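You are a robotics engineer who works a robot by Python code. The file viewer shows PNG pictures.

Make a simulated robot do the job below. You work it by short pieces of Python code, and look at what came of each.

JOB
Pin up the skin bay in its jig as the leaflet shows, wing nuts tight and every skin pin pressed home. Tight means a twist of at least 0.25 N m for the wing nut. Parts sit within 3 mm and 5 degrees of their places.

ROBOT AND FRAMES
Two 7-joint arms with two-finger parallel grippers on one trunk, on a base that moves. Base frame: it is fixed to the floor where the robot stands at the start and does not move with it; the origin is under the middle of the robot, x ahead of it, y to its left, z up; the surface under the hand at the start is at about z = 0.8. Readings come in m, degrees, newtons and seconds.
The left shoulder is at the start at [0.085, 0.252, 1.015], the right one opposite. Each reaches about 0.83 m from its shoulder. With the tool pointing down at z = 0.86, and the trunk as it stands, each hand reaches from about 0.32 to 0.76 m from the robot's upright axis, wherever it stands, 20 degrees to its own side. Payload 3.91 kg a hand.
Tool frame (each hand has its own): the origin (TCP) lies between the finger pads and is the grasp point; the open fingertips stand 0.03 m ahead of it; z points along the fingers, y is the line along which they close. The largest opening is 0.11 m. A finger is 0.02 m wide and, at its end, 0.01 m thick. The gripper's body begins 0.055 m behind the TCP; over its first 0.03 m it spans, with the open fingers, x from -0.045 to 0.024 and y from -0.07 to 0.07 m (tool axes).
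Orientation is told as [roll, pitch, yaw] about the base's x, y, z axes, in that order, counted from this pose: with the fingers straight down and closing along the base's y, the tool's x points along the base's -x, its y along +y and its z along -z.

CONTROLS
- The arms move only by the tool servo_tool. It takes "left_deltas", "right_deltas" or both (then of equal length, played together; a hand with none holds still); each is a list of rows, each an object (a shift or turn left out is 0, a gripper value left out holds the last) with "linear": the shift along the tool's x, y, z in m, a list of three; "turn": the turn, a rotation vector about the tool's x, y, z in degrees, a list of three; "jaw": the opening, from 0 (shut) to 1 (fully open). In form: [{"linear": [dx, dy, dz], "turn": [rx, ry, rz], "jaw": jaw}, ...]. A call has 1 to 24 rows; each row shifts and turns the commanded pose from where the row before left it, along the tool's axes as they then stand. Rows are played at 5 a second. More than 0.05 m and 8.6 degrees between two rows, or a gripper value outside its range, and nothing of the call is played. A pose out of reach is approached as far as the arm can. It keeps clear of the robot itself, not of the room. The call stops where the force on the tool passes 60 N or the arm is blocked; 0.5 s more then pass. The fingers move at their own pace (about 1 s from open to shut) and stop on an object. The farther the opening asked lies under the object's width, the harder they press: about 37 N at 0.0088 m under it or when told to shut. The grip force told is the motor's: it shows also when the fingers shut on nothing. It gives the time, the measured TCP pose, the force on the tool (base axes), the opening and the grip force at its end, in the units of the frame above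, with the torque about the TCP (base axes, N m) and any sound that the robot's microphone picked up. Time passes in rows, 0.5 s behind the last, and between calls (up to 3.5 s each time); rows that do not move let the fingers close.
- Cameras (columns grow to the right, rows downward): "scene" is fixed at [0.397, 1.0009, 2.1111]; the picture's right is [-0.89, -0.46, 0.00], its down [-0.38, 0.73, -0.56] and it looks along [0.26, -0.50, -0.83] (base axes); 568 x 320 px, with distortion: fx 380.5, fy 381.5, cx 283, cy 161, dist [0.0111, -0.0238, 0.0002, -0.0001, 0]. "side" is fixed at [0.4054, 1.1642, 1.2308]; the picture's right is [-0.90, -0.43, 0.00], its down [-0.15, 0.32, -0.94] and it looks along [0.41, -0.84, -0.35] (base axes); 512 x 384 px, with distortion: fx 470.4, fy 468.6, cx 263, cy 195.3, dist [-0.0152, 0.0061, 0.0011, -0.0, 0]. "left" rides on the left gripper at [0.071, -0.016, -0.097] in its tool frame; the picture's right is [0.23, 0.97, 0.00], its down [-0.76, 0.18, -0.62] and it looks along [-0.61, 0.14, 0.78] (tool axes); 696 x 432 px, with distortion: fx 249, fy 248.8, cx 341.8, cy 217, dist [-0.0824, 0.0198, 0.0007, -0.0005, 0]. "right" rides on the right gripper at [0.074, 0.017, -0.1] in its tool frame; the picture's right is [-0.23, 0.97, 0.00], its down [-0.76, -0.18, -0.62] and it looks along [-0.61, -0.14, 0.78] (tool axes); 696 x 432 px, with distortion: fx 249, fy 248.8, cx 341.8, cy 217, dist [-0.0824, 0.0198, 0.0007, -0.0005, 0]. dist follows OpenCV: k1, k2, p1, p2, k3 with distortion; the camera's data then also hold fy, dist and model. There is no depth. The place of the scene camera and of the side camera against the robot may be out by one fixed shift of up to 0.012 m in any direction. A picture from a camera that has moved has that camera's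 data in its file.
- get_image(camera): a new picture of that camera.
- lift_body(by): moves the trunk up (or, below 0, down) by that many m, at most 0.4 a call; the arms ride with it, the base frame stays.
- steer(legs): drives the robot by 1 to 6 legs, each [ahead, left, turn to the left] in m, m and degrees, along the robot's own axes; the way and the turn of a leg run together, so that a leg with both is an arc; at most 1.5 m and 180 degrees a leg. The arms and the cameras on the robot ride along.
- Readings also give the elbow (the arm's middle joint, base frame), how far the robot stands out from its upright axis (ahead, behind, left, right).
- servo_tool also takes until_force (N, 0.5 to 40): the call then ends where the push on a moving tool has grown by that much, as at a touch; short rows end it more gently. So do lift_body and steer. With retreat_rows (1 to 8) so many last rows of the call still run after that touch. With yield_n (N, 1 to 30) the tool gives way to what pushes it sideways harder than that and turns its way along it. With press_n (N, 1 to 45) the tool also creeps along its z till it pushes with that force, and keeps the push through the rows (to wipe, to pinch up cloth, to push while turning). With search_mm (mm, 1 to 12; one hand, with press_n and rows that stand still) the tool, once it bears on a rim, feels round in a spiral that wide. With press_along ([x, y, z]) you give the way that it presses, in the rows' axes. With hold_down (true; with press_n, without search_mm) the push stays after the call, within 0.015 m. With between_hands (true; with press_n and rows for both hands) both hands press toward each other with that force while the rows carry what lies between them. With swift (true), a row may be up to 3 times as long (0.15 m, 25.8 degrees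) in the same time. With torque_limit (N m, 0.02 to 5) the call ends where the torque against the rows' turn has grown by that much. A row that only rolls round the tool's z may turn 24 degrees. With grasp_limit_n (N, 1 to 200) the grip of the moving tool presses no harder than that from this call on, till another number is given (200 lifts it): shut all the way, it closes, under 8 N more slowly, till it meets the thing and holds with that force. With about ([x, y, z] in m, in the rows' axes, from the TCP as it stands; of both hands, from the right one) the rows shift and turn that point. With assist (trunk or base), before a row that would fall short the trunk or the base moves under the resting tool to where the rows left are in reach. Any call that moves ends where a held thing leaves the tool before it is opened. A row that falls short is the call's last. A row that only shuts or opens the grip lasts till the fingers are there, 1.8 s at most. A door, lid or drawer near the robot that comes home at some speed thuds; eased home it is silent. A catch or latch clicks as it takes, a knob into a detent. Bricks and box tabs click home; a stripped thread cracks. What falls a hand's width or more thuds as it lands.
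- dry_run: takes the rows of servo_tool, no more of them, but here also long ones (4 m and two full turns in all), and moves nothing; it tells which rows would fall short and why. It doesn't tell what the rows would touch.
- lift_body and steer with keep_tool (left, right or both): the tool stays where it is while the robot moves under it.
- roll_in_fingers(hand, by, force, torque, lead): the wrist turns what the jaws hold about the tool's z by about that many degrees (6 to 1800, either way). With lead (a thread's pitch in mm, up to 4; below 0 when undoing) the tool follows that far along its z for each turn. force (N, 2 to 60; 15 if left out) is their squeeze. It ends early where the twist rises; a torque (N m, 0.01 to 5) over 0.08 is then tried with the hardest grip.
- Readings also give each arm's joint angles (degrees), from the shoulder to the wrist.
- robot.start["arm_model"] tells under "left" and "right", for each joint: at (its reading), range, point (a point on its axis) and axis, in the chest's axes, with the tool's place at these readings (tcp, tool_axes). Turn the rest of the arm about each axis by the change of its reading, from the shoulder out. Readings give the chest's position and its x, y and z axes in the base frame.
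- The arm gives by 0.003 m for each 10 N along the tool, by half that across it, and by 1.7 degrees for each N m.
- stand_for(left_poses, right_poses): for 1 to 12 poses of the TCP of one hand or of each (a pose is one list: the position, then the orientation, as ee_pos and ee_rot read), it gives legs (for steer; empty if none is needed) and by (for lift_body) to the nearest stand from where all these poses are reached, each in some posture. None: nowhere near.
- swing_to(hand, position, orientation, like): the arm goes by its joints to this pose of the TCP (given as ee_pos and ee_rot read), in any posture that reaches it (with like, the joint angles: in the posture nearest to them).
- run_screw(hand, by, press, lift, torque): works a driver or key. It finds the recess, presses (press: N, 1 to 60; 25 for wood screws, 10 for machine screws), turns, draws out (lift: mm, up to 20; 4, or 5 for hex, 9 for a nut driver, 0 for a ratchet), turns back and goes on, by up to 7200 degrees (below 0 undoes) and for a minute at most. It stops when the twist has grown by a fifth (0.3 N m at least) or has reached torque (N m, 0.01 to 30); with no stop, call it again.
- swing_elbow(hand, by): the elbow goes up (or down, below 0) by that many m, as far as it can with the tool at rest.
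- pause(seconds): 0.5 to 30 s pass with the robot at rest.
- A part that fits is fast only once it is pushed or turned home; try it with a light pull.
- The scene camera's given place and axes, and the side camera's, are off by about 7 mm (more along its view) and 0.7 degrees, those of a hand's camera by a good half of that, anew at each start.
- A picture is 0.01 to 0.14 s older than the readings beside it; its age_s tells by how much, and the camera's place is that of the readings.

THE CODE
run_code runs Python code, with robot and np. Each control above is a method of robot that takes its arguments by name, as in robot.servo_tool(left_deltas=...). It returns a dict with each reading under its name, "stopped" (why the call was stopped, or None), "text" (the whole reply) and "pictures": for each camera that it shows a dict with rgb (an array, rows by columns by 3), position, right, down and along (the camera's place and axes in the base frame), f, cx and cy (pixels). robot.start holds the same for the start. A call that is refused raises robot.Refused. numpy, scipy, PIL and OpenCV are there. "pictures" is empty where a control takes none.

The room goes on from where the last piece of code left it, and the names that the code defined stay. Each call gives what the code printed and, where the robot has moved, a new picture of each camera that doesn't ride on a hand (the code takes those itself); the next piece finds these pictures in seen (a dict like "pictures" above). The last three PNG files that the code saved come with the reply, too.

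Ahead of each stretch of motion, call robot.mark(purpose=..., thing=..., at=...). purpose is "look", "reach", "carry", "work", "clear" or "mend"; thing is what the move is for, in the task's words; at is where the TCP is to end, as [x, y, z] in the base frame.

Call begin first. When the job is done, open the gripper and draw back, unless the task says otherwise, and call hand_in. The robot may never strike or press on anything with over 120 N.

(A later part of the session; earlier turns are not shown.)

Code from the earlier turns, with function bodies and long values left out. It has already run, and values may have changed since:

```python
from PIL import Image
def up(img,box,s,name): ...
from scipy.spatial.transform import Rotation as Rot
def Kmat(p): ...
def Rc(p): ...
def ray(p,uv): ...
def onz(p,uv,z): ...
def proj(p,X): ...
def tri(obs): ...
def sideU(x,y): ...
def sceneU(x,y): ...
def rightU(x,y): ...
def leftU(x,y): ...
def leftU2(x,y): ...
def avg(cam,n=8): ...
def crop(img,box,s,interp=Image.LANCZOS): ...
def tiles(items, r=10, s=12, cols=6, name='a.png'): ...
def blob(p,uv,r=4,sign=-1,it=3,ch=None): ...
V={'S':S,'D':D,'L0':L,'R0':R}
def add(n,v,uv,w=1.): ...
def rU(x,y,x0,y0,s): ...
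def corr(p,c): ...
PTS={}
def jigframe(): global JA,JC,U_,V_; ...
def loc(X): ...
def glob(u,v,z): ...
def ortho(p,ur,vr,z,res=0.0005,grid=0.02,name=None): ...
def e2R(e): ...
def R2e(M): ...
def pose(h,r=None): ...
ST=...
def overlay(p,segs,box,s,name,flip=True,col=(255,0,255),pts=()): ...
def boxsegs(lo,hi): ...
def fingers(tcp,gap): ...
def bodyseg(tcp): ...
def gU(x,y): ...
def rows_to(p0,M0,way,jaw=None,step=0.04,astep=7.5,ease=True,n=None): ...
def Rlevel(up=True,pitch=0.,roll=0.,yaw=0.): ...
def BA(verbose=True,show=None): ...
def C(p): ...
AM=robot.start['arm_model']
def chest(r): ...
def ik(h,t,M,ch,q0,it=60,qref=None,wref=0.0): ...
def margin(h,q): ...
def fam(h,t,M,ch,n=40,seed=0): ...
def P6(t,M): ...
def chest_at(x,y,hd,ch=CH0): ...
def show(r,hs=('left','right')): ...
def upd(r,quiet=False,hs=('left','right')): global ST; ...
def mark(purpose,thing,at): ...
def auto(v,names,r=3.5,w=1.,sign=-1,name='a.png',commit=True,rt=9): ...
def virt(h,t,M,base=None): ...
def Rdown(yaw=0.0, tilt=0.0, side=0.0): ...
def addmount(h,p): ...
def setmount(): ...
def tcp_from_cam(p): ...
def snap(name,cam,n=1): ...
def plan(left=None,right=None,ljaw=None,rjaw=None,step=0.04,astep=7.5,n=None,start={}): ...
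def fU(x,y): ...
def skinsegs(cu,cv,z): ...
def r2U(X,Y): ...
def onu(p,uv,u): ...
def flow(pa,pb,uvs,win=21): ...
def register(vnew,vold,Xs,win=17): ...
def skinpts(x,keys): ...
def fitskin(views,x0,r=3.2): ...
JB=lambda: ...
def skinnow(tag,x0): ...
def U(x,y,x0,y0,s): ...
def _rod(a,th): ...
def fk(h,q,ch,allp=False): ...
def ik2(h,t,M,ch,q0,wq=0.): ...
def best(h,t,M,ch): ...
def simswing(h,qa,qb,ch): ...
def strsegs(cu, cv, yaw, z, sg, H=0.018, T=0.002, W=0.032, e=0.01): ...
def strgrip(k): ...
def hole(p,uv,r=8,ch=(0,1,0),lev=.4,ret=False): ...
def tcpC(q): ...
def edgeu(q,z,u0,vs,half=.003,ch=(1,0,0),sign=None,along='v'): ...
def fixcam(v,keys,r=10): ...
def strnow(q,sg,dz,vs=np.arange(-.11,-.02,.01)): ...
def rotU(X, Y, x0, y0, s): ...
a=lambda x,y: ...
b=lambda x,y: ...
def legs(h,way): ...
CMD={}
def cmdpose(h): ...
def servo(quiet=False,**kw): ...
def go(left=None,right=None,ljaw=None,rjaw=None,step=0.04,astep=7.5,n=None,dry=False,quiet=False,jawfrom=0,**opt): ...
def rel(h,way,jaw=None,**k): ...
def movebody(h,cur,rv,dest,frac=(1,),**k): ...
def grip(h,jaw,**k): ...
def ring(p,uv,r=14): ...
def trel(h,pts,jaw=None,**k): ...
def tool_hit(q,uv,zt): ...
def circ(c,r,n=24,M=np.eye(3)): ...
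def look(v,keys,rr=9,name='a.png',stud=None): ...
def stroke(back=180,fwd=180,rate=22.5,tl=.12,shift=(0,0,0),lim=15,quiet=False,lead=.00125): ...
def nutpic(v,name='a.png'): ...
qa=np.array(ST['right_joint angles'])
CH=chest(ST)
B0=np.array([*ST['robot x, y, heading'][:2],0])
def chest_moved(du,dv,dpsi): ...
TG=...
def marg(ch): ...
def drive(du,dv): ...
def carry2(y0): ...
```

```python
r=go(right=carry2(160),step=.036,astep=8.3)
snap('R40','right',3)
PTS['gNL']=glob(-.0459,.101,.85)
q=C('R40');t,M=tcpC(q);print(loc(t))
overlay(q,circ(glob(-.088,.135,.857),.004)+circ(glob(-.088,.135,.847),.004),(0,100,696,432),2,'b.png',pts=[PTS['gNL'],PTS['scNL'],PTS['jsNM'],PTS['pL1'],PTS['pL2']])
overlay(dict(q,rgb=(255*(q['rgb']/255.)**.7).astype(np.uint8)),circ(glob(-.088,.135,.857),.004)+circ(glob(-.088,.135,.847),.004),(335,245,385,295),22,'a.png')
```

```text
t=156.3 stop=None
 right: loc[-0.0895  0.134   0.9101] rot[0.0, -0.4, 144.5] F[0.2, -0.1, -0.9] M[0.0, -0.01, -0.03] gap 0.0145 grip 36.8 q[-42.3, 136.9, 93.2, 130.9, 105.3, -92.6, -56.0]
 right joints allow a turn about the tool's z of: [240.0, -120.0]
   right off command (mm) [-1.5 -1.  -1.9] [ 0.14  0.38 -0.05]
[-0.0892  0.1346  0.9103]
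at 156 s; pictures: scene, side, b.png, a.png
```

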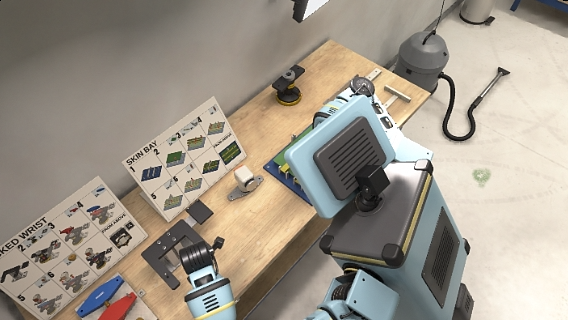

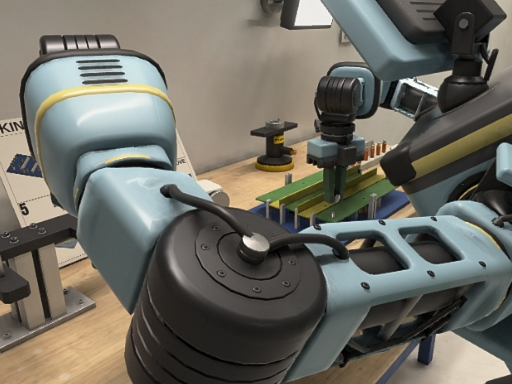

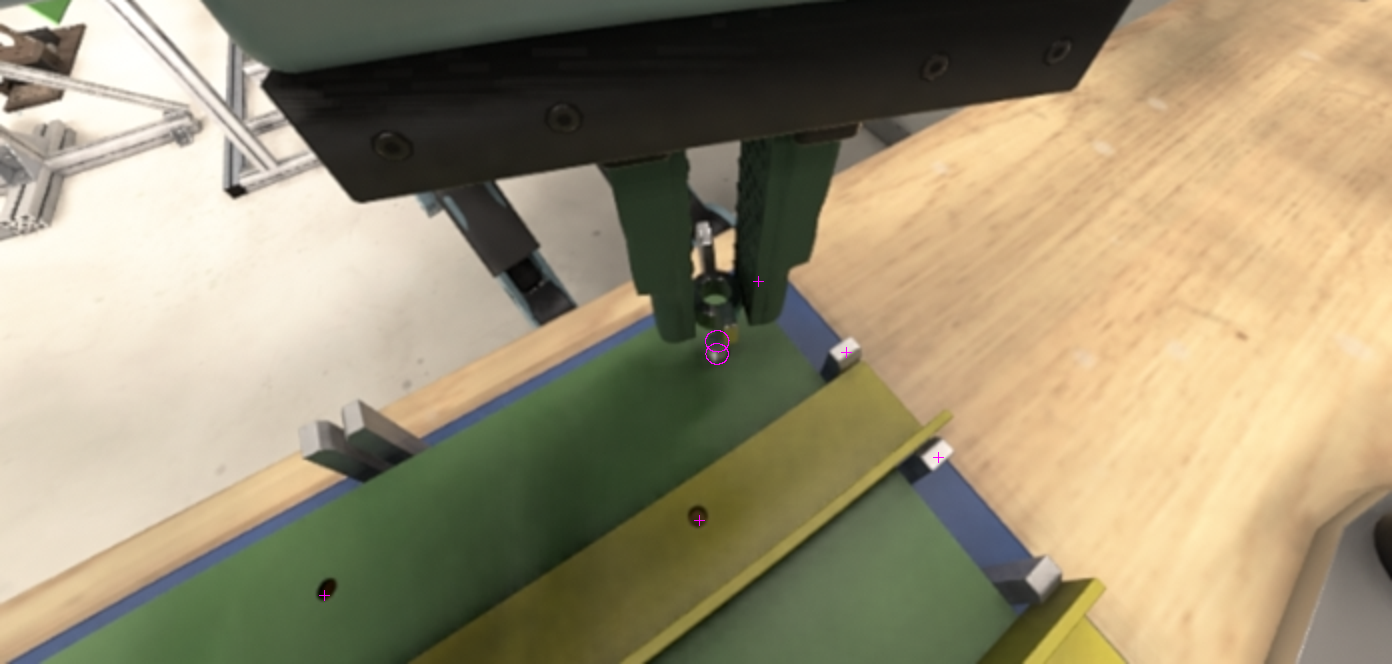

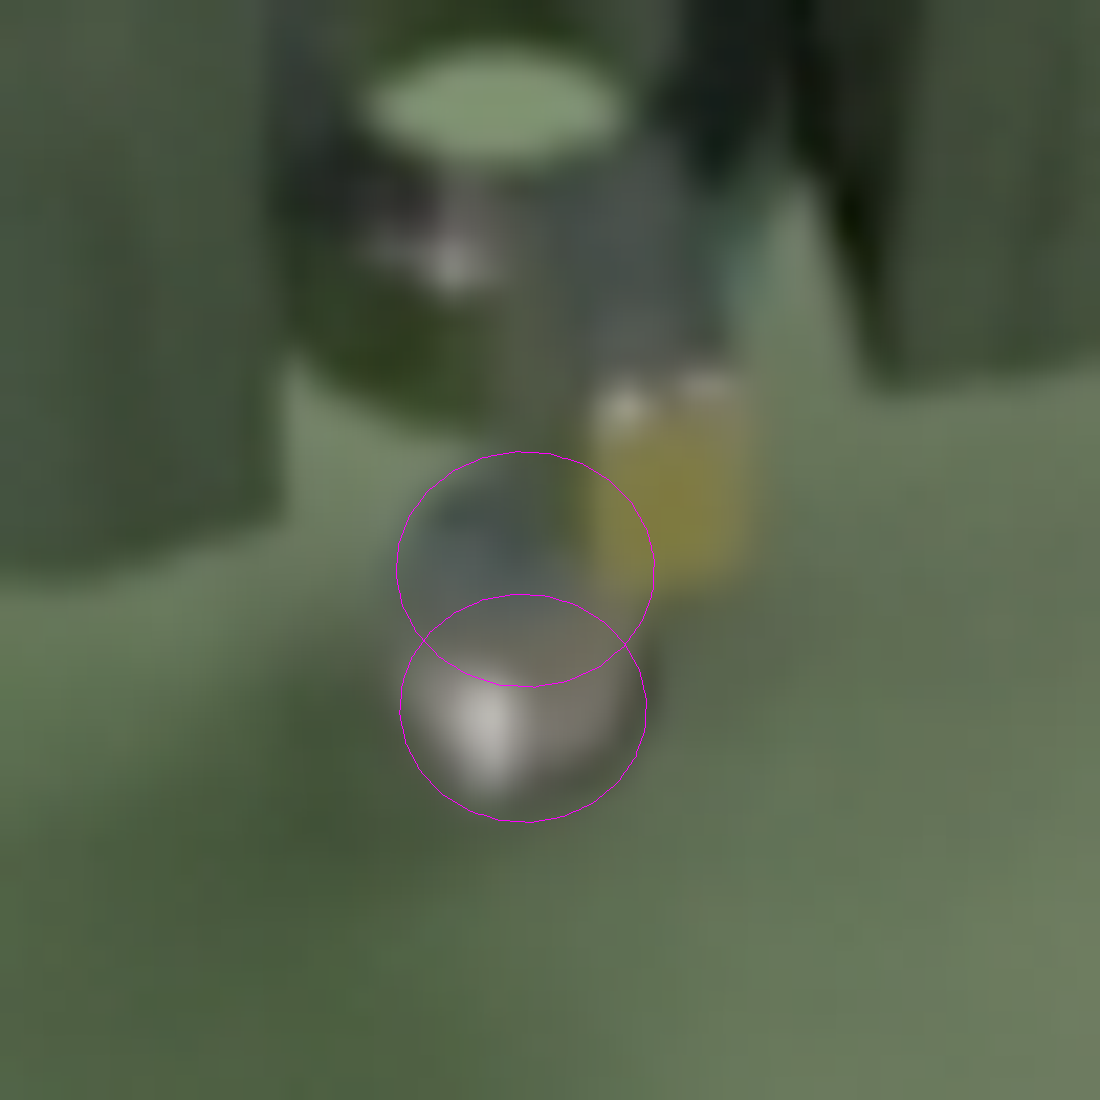

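```python
q,it=fixcam('R40',['gNL','jsNM'],r=10);t,M=tcpC(q)
sb=loc(onz(q,rU(512,684,335,245,22),.8473));print('stud',sb,'tcp',loc(t),R2e(M))
cur=loc(t+M@[0,0,.033]);rv=Rot.from_matrix(M@Rdown(160).T).as_rotvec()@JB();rv[2]=0;print(cur,np.degrees(rv))
dest=(sb[0]*.6-.088*.4,sb[1]*.6+.135*.4,.847)
r=movebody('right',cur,rv*.8,dest,frac=(.4,1),step=.003,until_force=3)
q,t,M=look('R41',['gNL'],rr=11)
```

```text
cam fix [-0.7 -0.5 -1.3] [ 0.08  0.02 -0.06] res px [-0.1  0.   0.1 -0.1]
stud [-0.0874  0.135   0.8473] tcp [-0.0877  0.1344  0.9109] [  0.1507  -0.3868 144.6569]
[-0.088   0.1344  0.8779] [-0.0097  0.415   0.    ]
t=159.1 stop=stopped in row 12 (right hand): the force on the tool changed by as much as was asked; the commanded pose now lies on the row's line, as far along as the tool got
 right: loc[-0.0882  0.134   0.8841] rot[-0.2, 0.4, 144.5] F[0.3, -0.3, 0.8] M[0.01, -0.01, 0.01] gap 0.0145 grip 36.8 q[-43.9, 137.0, 89.9, 132.4, 100.8, -90.1, -55.0]
 right joints allow a turn about the tool's z of: [230.0, -120.0]
 stopped in row 12 (right hand): the force on the tool changed by as much as was asked; the commanded pose now lies on the row's line, as far along as the tool got
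cam fix [ 0.1 -2.  -1.1] [0.13 0.01 0.  ] res px [ 0.  -0.1]
tcp [-0.0879  0.1351  0.8852] tip [-0.0876  0.1351  0.8522] rot [ -0.12   0.43 144.5 ]
at 159 s; pictures: scene, side, a.png
```

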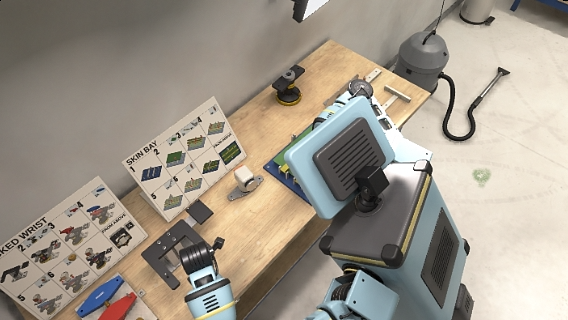

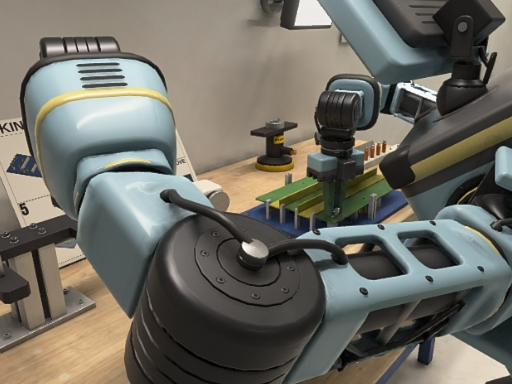

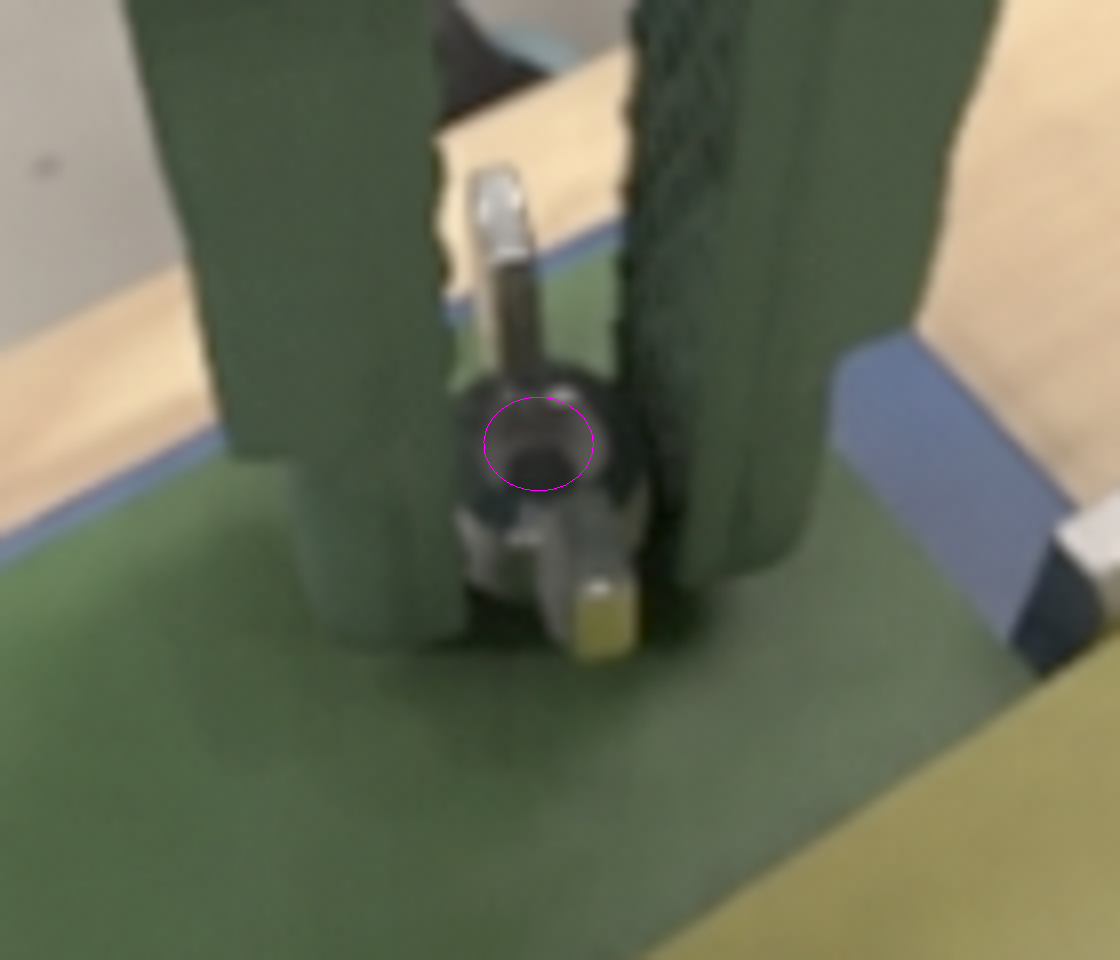

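```python
mark('work','wing nut',glob(-.0878,.135,.882))
t,M=pose('right');rv=M.T@Rot.from_matrix(Rdown(160)@M.T).as_rotvec();print(np.degrees(rv))
r=servo(right_deltas=[{'linear':[0,0,.002],'turn':[float(np.degrees(rv[0])*.7),float(np.degrees(rv[1])*.7),0]}]+[{'turn':[0,0,20]}]*10,torque_limit=.2,about=[0,0,0]) if False else servo(right_deltas=[{'linear':[0,0,.002],'turn':[float(np.degrees(rv[0])*.7),float(np.degrees(rv[1])*.7),0]}]+[{'turn':[0,0,20]}]*10,torque_limit=.2)
nutpic('R42')
```

```text
[-0.1998 -0.4001 -0.0537]
t=161.8 stop=None
 right: loc[-0.0889  0.1356  0.884 ] rot[0.0, -0.2, -55.7] F[-0.5, 0.5, 3.3] M[-0.06, 0.02, 0.01] gap 0.0145 grip 37.2 q[-32.2, 138.1, 77.2, 132.1, 104.5, -81.1, 142.9]
 right joints allow a turn about the tool's z of: [30.0, -320.0]
   right off command (mm) [-0.7  1.6  1.9] [-0.14 -0.02 -0.2 ]
at 162 s; pictures: scene, side, a.png
```

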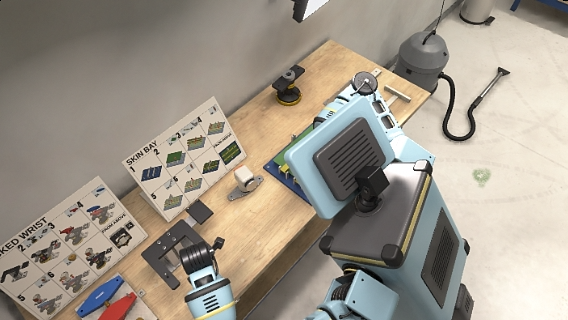

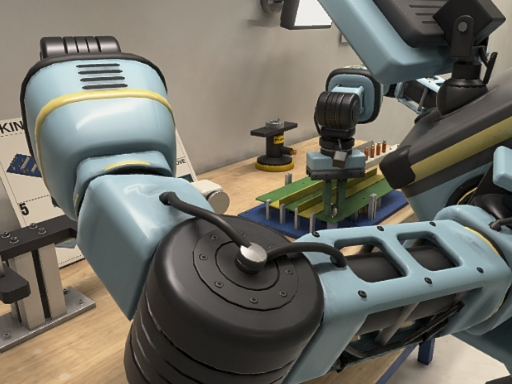

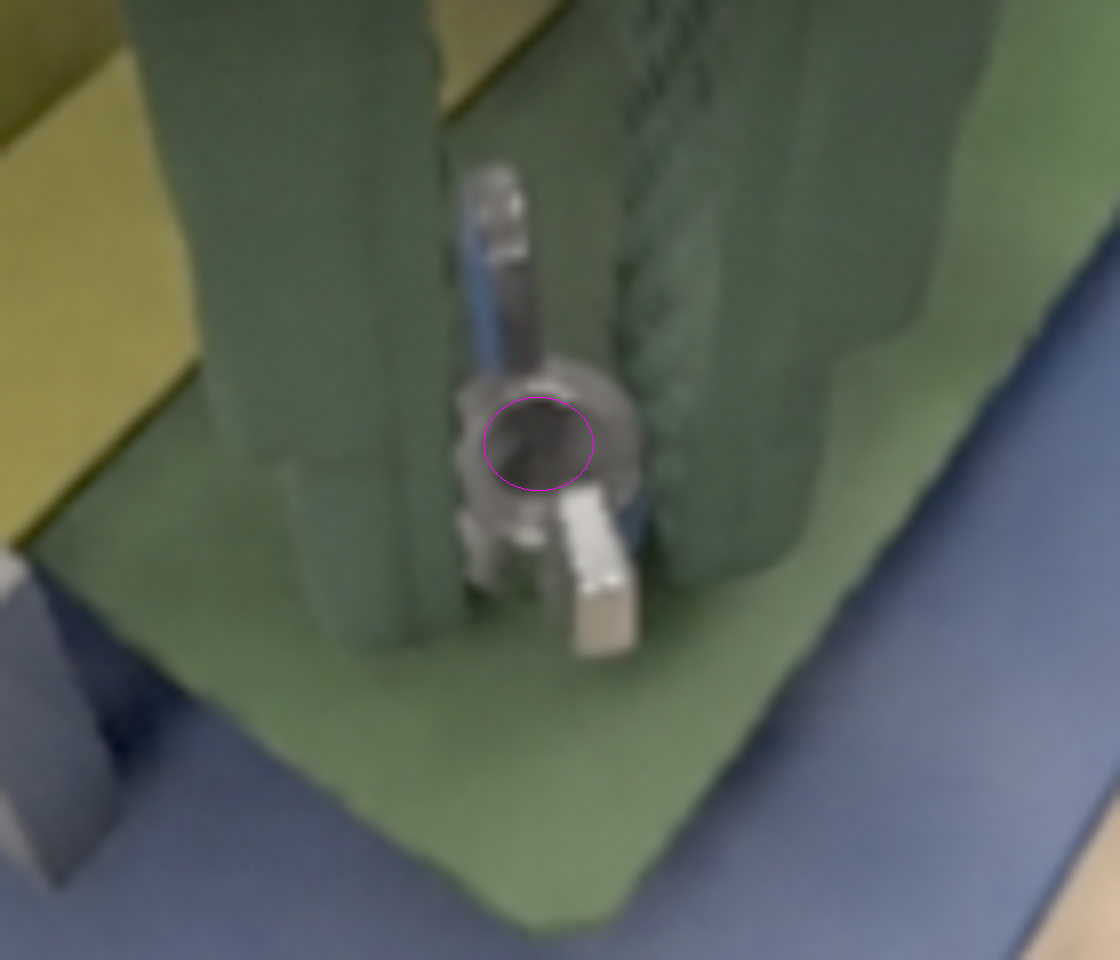

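```python
def stroke(back=180,fwd=180,rate=22.5,tl=.16,shift=(0,0,0),quiet=True):
    t,M=cmdpose('right');d=M.T@(JB()@np.array(shift,float))
    n=int(np.ceil(back/24))
    rows=[{'jaw':.41}]+[{'turn':[0,0,-back/n]} for i in range(n)]+[{'linear':list(map(float,Rot.from_euler('z',back,degrees=True).as_matrix()@d))},{'jaw':0}]
    r=servo(quiet,right_deltas=rows);print(' regrip',loc(r['right_ee_pos']),r['right_ft_force'],r['right_finger_gap'],r['stopped'])
    if r['stopped'] or abs(r['right_finger_gap']-.0146)>.001: return None
    stroke.z=loc(r['right_ee_pos'])[2]
    n=int(np.ceil(fwd/rate))
    return servo(quiet,right_deltas=[{'turn':[0,0,fwd/n]} for i in range(n)],torque_limit=tl)
ims=[];sh=(0,0,0)
for i in range(9):
    r=stroke(shift=sh)
    if r is None: break
    show(r,['right'])
    ims.append(np.array(nutpic('R43_%d'%i,None))[130:700,400:700])
    if r['stopped'] or np.linalg.norm(r['right_ft_force'])>8 or not .8805<stroke.z<.886: break
Image.fromarray(np.hstack(ims)).resize((200*len(ims),380)).save('a.png')
```

```text
regrip [-0.0881  0.1363  0.8834] [1.6, 1.5, 0.1] 0.0145 None
t=167.3 stop=None
 right: loc[-0.0879  0.135   0.8826] rot[0.2, 0.0, -55.8] F[-1.0, 3.1, 1.4] M[-0.01, -0.01, 0.04] gap 0.0145 grip 37.4 q[-32.8, 137.9, 76.8, 132.4, 103.8, -80.5, 143.1]
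 right joints allow a turn about the tool's z of: [30.0, -320.0]
 regrip [-0.0874  0.1354  0.8829] [1.5, 1.7, -0.1] 0.0145 None
t=172.7 stop=None
 right: loc[-0.0877  0.1354  0.8815] rot[0.2, 0.2, -55.6] F[-1.5, 2.2, -0.2] M[0.02, 0.01, 0.07] gap 0.0145 grip 36.8 q[-32.8, 137.9, 77.0, 132.3, 103.9, -80.6, 142.9]
 right joints allow a turn about the tool's z of: [30.0, -320.0]
 regrip [-0.0886  0.1357  0.882 ] [-0.4, 0.1, 0.2] 0.0144 None
t=178.0 stop=None
 right: loc[-0.0898  0.1361  0.8818] rot[0.2, 0.1, -55.7] F[1.7, 4.1, 0.9] M[-0.08, 0.13, 0.05] gap 0.0142 grip 37.6 q[-32.8, 137.8, 76.9, 132.3, 103.8, -80.5, 142.8]
 right joints allow a turn about the tool's z of: [30.0, -320.0]
 regrip [-0.0872  0.1352  0.8823] [-0.6, 0.4, -0.1] 0.0142 None
t=183.6 stop=None
 right: loc[-0.0888  0.1362  0.8818] rot[0.0, 0.0, -55.6] F[0.5, 4.5, -0.9] M[-0.03, 0.05, 0.04] gap 0.0142 grip 36.9 q[-29.0, 138.4, 74.7, 132.3, 105.9, -79.0, 142.2]
 right joints allow a turn about the tool's z of: [30.0, -320.0]
 regrip [-0.0885  0.1362  0.8827] [0.9, 1.2, -0.1] 0.0142 None
t=189.6 stop=None
 right: loc[-0.0895  0.1357  0.8813] rot[-0.1, 0.1, -55.7] F[-0.8, 3.0, -0.3] M[0.01, 0.05, 0.03] gap 0.0142 grip 36.6 q[-28.4, 138.4, 74.5, 132.2, 106.4, -79.0, 142.0]
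 right joints allow a turn about the tool's z of: [30.0, -320.0]
 regrip [-0.0884  0.1355  0.8827] [1.2, 1.2, 0.1] 0.0142 None
t=195.1 stop=None
 right: loc[-0.0896  0.1361  0.8813] rot[-0.1, 0.3, -55.5] F[-1.1, 2.3, 0.1] M[0.02, 0.0, 0.02] gap 0.0142 grip 37.2 q[-29.4, 138.2, 74.6, 132.2, 105.8, -78.9, 142.0]
 right joints allow a turn about the tool's z of: [30.0, -320.0]
 regrip [-0.0877  0.1346  0.8828] [2.6, 1.7, -0.1] 0.0142 None
t=200.7 stop=stopped in row 8 (right hand): the torque grew by the amount asked; the commanded pose is now the measured one
 right: loc[-0.0881  0.1351  0.8812] rot[0.0, 0.2, -41.7] F[0.3, -0.2, 0.5] M[-0.06, 0.06, -0.09] gap 0.015 grip 37.2 q[-33.1, 137.9, 77.3, 132.2, 103.9, -80.9, 129.0]
 right joints allow a turn about the tool's z of: [50.0, -300.0]
 stopped in row 8 (right hand): the torque grew by the amount asked; the commanded pose is now the measured one
at 201 s; pictures: scene, side, a.png
```

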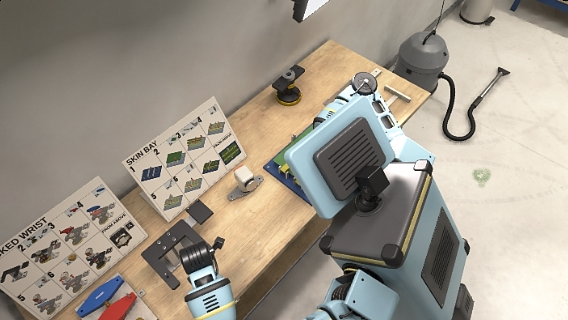

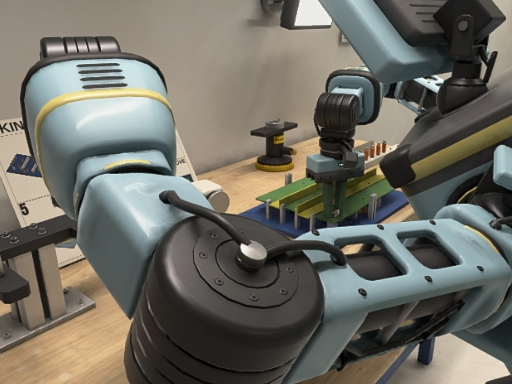

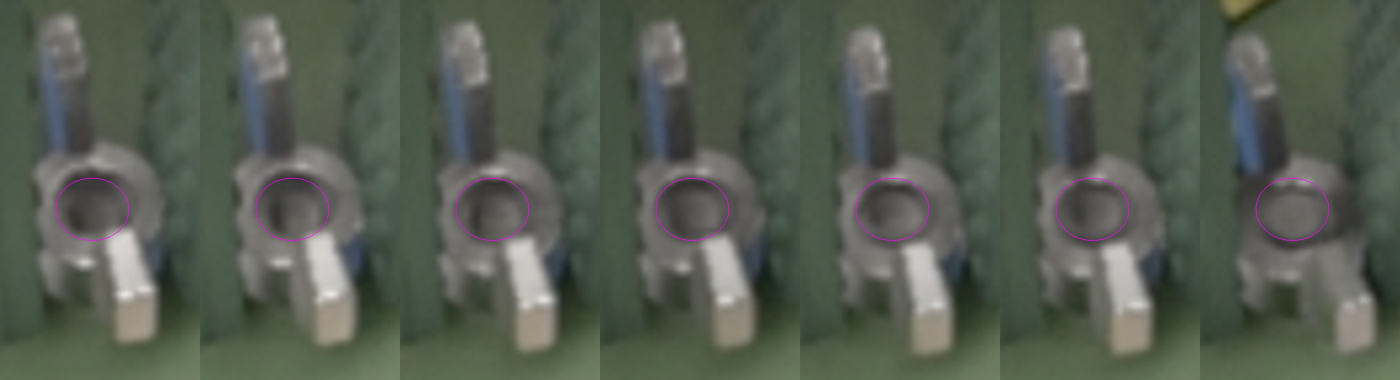

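```python
r=servo(right_deltas=[{'jaw':.41},{'linear':[0,0,-.0012]}]+[{'turn':[0,0,-22.5]}]*8+[{},{'jaw':0},{},{}])
r=servo(right_deltas=[{'turn':[0,0,4.]}]*24,torque_limit=.37)
nutpic('R44')
```

```text
t=204.9 stop=None
 right: loc[-0.0903  0.1376  0.8805] rot[0.0, -0.1, 138.6] F[-0.3, -0.1, -0.1] M[-0.11, 0.1, 0.07] gap 0.015 grip 36.9 q[-44.1, 137.1, 89.2, 132.3, 100.6, -89.5, -49.2]
 right joints allow a turn about the tool's z of: [230.0, -120.0]
   right off command (mm) [-2.2  2.5 -1.9] [-0.04 -0.09  0.3 ]
t=212.2 stop=stopped in row 21 (right hand): the torque grew by the amount asked; the commanded pose is now the measured one
 right: loc[-0.0878  0.1366  0.8828] rot[0.0, -0.2, 57.2] F[0.7, 1.2, 0.9] M[0.06, -0.08, -0.09] gap 0.015 grip 37.0 q[-38.4, 137.2, 83.1, 132.2, 102.1, -85.1, 31.1]
 right joints allow a turn about the tool's z of: [150.0, -200.0]
 stopped in row 21 (right hand): the torque grew by the amount asked; the commanded pose is now the measured one
at 212 s; pictures: scene, side, a.png
```

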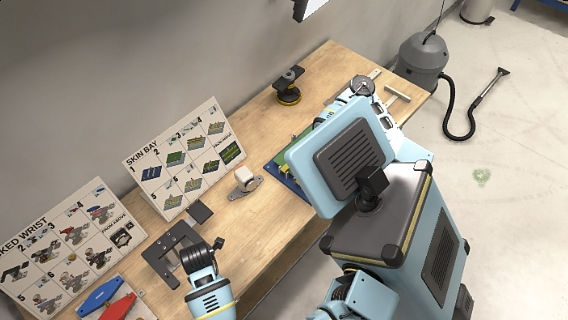

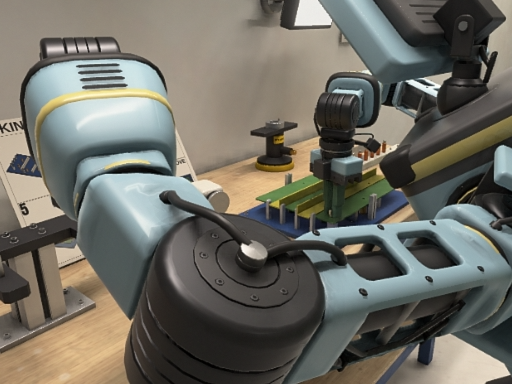

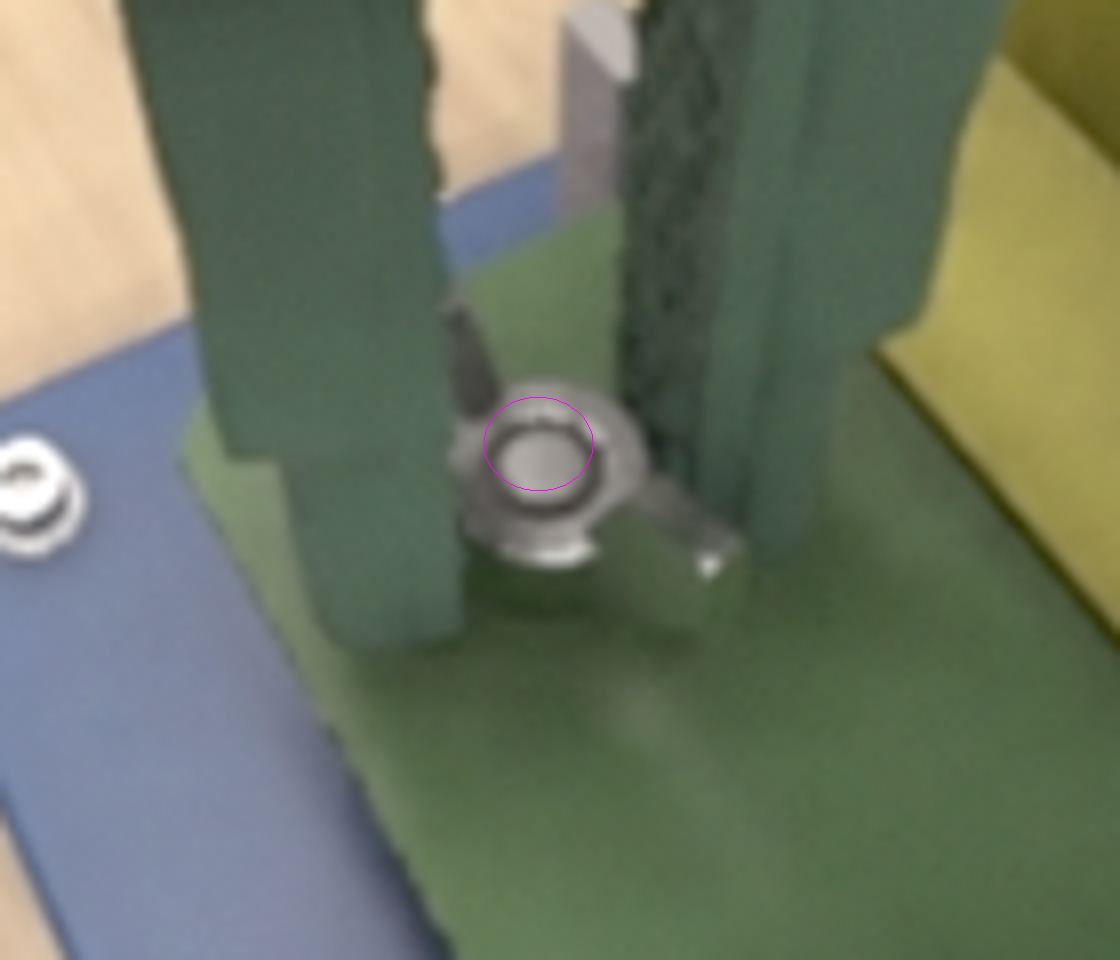

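```python
mark('clear','wing nut',glob(-.088,.135,.92))
r=grip('right',.22,quiet=True)
t,M=cmdpose('right');c=loc(t)
PIN={i:np.array([.1059,-.2793-.04*(i-1)]) for i in range(1,7)}
def pin_approach(i,yaw=0,first=None):
    t,M=cmdpose('right');c=loc(t);u,v=PIN[i]
    mark('reach','skin pin',glob(u,v,.858))
    a=np.array([c[0],c[1]]);b=np.array([u,v]);f=lambda s:a+(b-a)*s
    rv=Rot.from_matrix(Rdown(yaw)@M.T).as_rotvec();Mi=lambda s:Rot.from_rotvec(rv*s).as_matrix()@M
    way=[(glob(*a,first or c[2]+.03),M),(glob(*f(.12),.945),Mi(.1)),(glob(*f(.88),.935),Mi(.92)),(glob(*b,.899),Rdown(yaw))]
    return go(right=way,step=.038,astep=8)
r=pin_approach(1)
snap('R45','right',2);q=C('R45')
overlay(q,circ(glob(*PIN[1],.862),.004)+circ(glob(*PIN[1],.853),.006)+circ(glob(*PIN[1],.8205),.006)+circ(glob(*PIN[2],.862),.004)+circ(glob(*PIN[2],.8205),.006),(300,200,480,330),8,'a.png')
```

```text
t=216.2 stop=None
 right: loc[ 0.1088 -0.2794  0.8988] rot[0.3, 0.0, -14.9] F[0.6, 0.7, 0.3] M[0.0, -0.04, 0.02] gap 0.0238 grip 0.1 q[-26.4, 97.6, 69.8, 83.7, 93.0, -98.6, 15.9]
 right joints allow a turn about the tool's z of: [150.0, -180.0]
   right off command (mm) [ 2.9 -0.1 -0.2] [0.3  0.   0.55]
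at 216 s; pictures: scene, side, a.png
```

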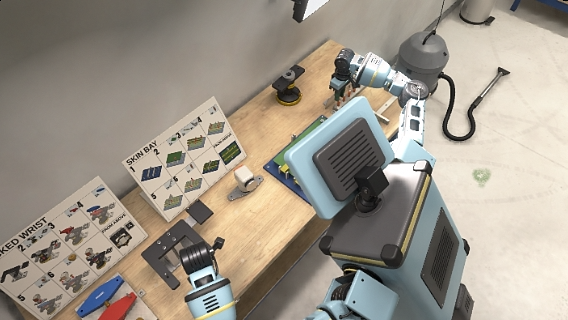

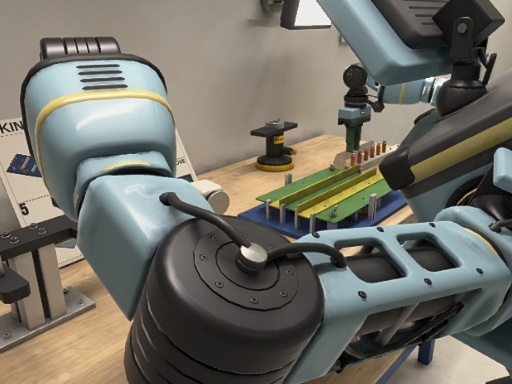

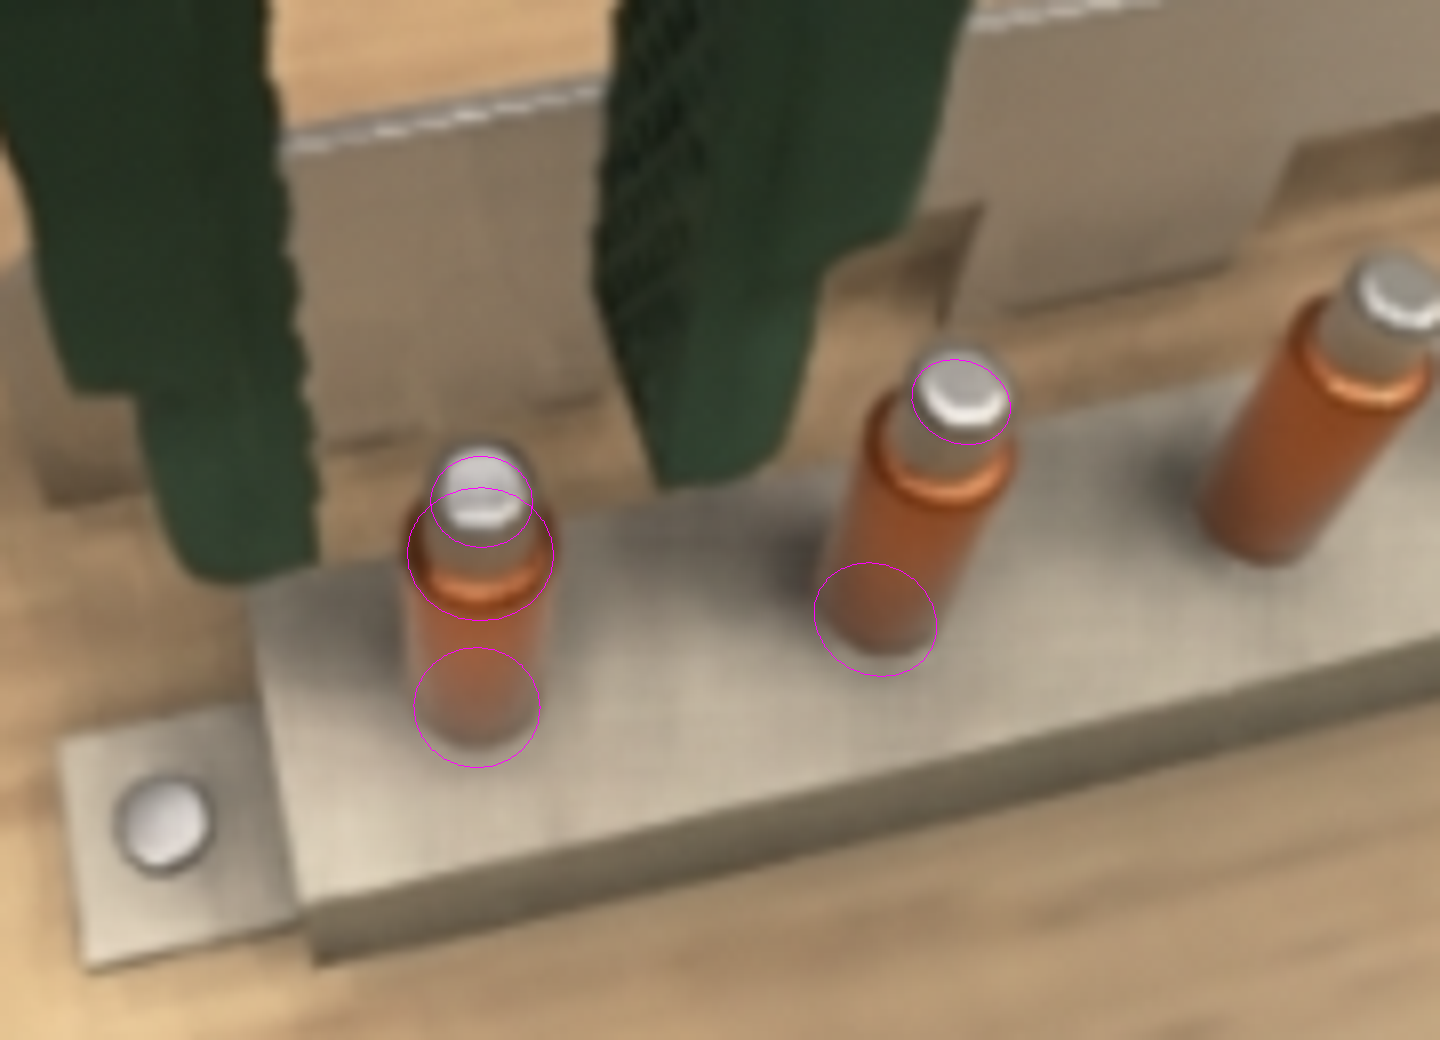

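```python
def blend(h,g=.7):
    if h in CMD:
        t,M=CMD[h];a,A=pose(h);CMD[h]=(t+(a-t)*g,Rot.from_rotvec(Rot.from_matrix(A@M.T).as_rotvec()*g).as_matrix()@M)
blend('right',.9)
t,M=tcpC(q);top=onz(q,rU(481,487,300,200,8),.862);print(loc(top),loc(t),M.T@(top-t))
def pin_take(top,t,yaw=0,zg=.858):
    tc,Mc=cmdpose('right');d=top-t;d[2]=0;dz=zg-t[2]
    r=go(right=[(tc+d+[0,0,dz*.35],Rdown(yaw)),(tc+d+[0,0,dz],Rdown(yaw))],step=.011,quiet=True)
    r=grip('right',0)
    snap('Rg','right',1)
    return r
r=pin_take(top,t)
mark('carry','skin pin',glob(-.046,.101,.887))
r=trel('right',[(0,0,-.024)],step=.005,until_force=12)
snap('R46','right',2)
ims=[]
for v in('Rg','R46'):
    q=C(v);t,M=tcpC(q)
    ims.append(np.array(overlay(dict(q,rgb=(255*(q['rgb']/255.)**.7).astype(np.uint8)),circ(t+M@[0,0,-.004],.004,M=M)+circ(t+M@[0,0,.0365],.006,M=M)+[(t+M@[0,0,.0365],t+M@[0,0,.0565])],(325,195,395,305),10,None)))
Image.fromarray(np.hstack(ims)).save('a.png')
```

```text
[ 0.1071 -0.2795  0.862 ] [ 0.1091 -0.2783  0.9001] [ 0.0021 -0.0014  0.0381]
t=218.3 stop=None
 right: loc[ 0.1057 -0.2794  0.8567] rot[-0.5, -0.1, -15.4] F[0.4, 0.2, -0.7] M[0.0, 0.01, 0.0] gap 0.0115 grip 37.1 q[-29.0, 96.1, 66.4, 86.2, 92.0, -92.6, 17.3]
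 right joints allow a turn about the tool's z of: [150.0, -190.0]
   right off command (mm) [-0.8  1.3 -0. ] [-0.5  -0.1   0.05]
t=220.0 stop=None
 right: loc[ 0.1066 -0.2787  0.8794] rot[-0.5, -0.1, -15.4] F[-1.1, -0.3, 0.2] M[-0.01, -0.02, 0.0] gap 0.0115 grip 37.0 q[-26.6, 96.7, 67.3, 85.4, 92.2, -95.9, 17.0]
 right joints allow a turn about the tool's z of: [150.0, -190.0]
   right off command (mm) [ 0.1  2.  -1.3] [-0.5  -0.1   0.05]
at 220 s; pictures: scene, side, a.png
```

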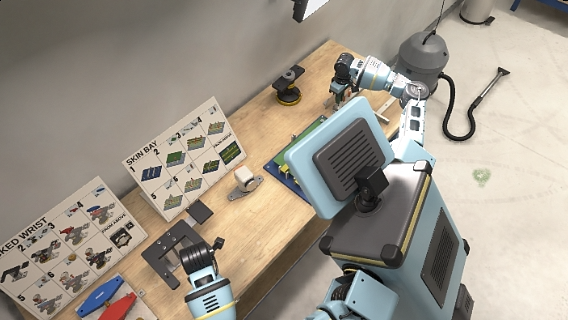

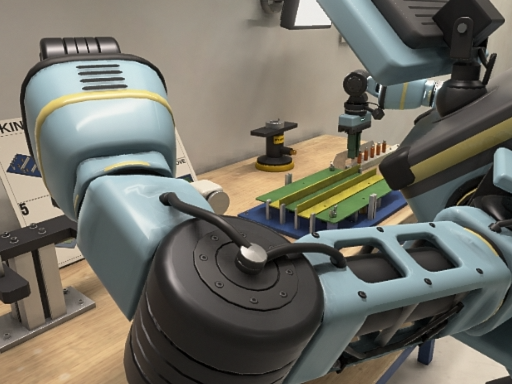

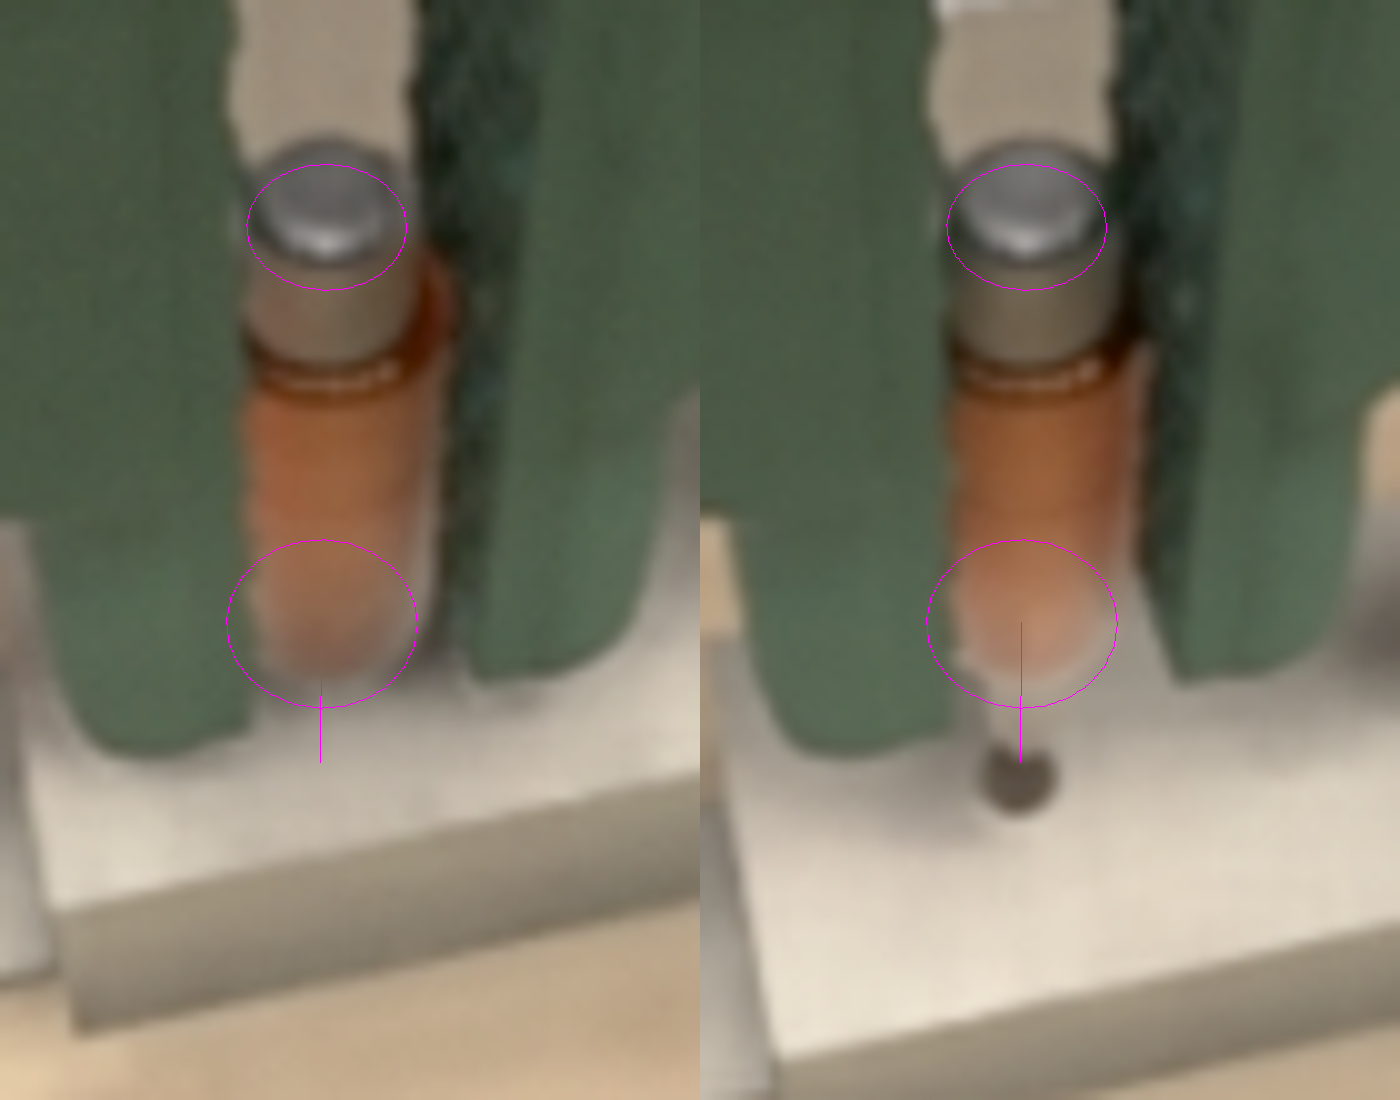

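```python
q=C('R46');t,M=tcpC(q)
uv=hole(V['R46'],rU(318,780,325,195,10),7,(.33,.33,.33));print('rack hole in tool',M.T@(onz(q,uv,.8208)-t),loc(t),loc(onz(q,uv,.8208)))
CMD.pop('right')
def pin_carry(u,v,yaw=0,zt=.945,zh=.913):
    t,M=cmdpose('right');c=loc(t);a=np.array([c[0],c[1]]);b=np.array([u,v]);f=lambda s:a+(b-a)*s
    rv=Rot.from_matrix(Rdown(yaw)@M.T).as_rotvec();Mi=lambda s:Rot.from_rotvec(rv*s).as_matrix()@M
    way=[(glob(*a,max(c[2]+.005,.915)),M),(glob(*f(.12),zt),Mi(.1)),(glob(*f(.93),zt),Mi(.95)),(glob(*b,zh+.012),Rdown(yaw)),(glob(*b,zh),Rdown(yaw))]
    return go(right=way,step=.034,astep=8)
r=pin_carry(-.046,.101)
snap('R47','right',3);q=C('R47');t,M=tcpC(q);print(loc(t))
overlay(q,[],(0,100,696,432),2,'b.png',pts=[PTS['gNL'],PTS['jsNM'],PTS['pL1'],PTS['pL2'],glob(.046,.1006,.85)])
overlay(dict(q,rgb=(255*(q['rgb']/255.)**.8).astype(np.uint8)),[(t+M@[0,0,.0365],t+M@[0,0,.0565])]+circ(PTS['gNL'],.0028),(330,240,390,295),20,'a.png')
```

```text
rack hole in tool [-0.      0.0001  0.0593] [ 0.1062 -0.2791  0.8801] [ 0.1064 -0.2795  0.8208]
t=223.7 stop=None
 right: loc[-0.0472  0.1017  0.9146] rot[0.4, 0.2, -15.6] F[-0.2, 0.6, 0.1] M[-0.03, -0.01, 0.02] gap 0.0115 grip 36.6 q[-27.1, 131.1, 75.3, 126.7, 108.8, -84.6, 90.3]
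 right joints allow a turn about the tool's z of: [90.0, -260.0]
   right off command (mm) [-1.2  0.7  1.6] [ 0.4   0.2  -0.16]
[-0.0456  0.103   0.9162]
at 224 s; pictures: scene, side, b.png, a.png
```

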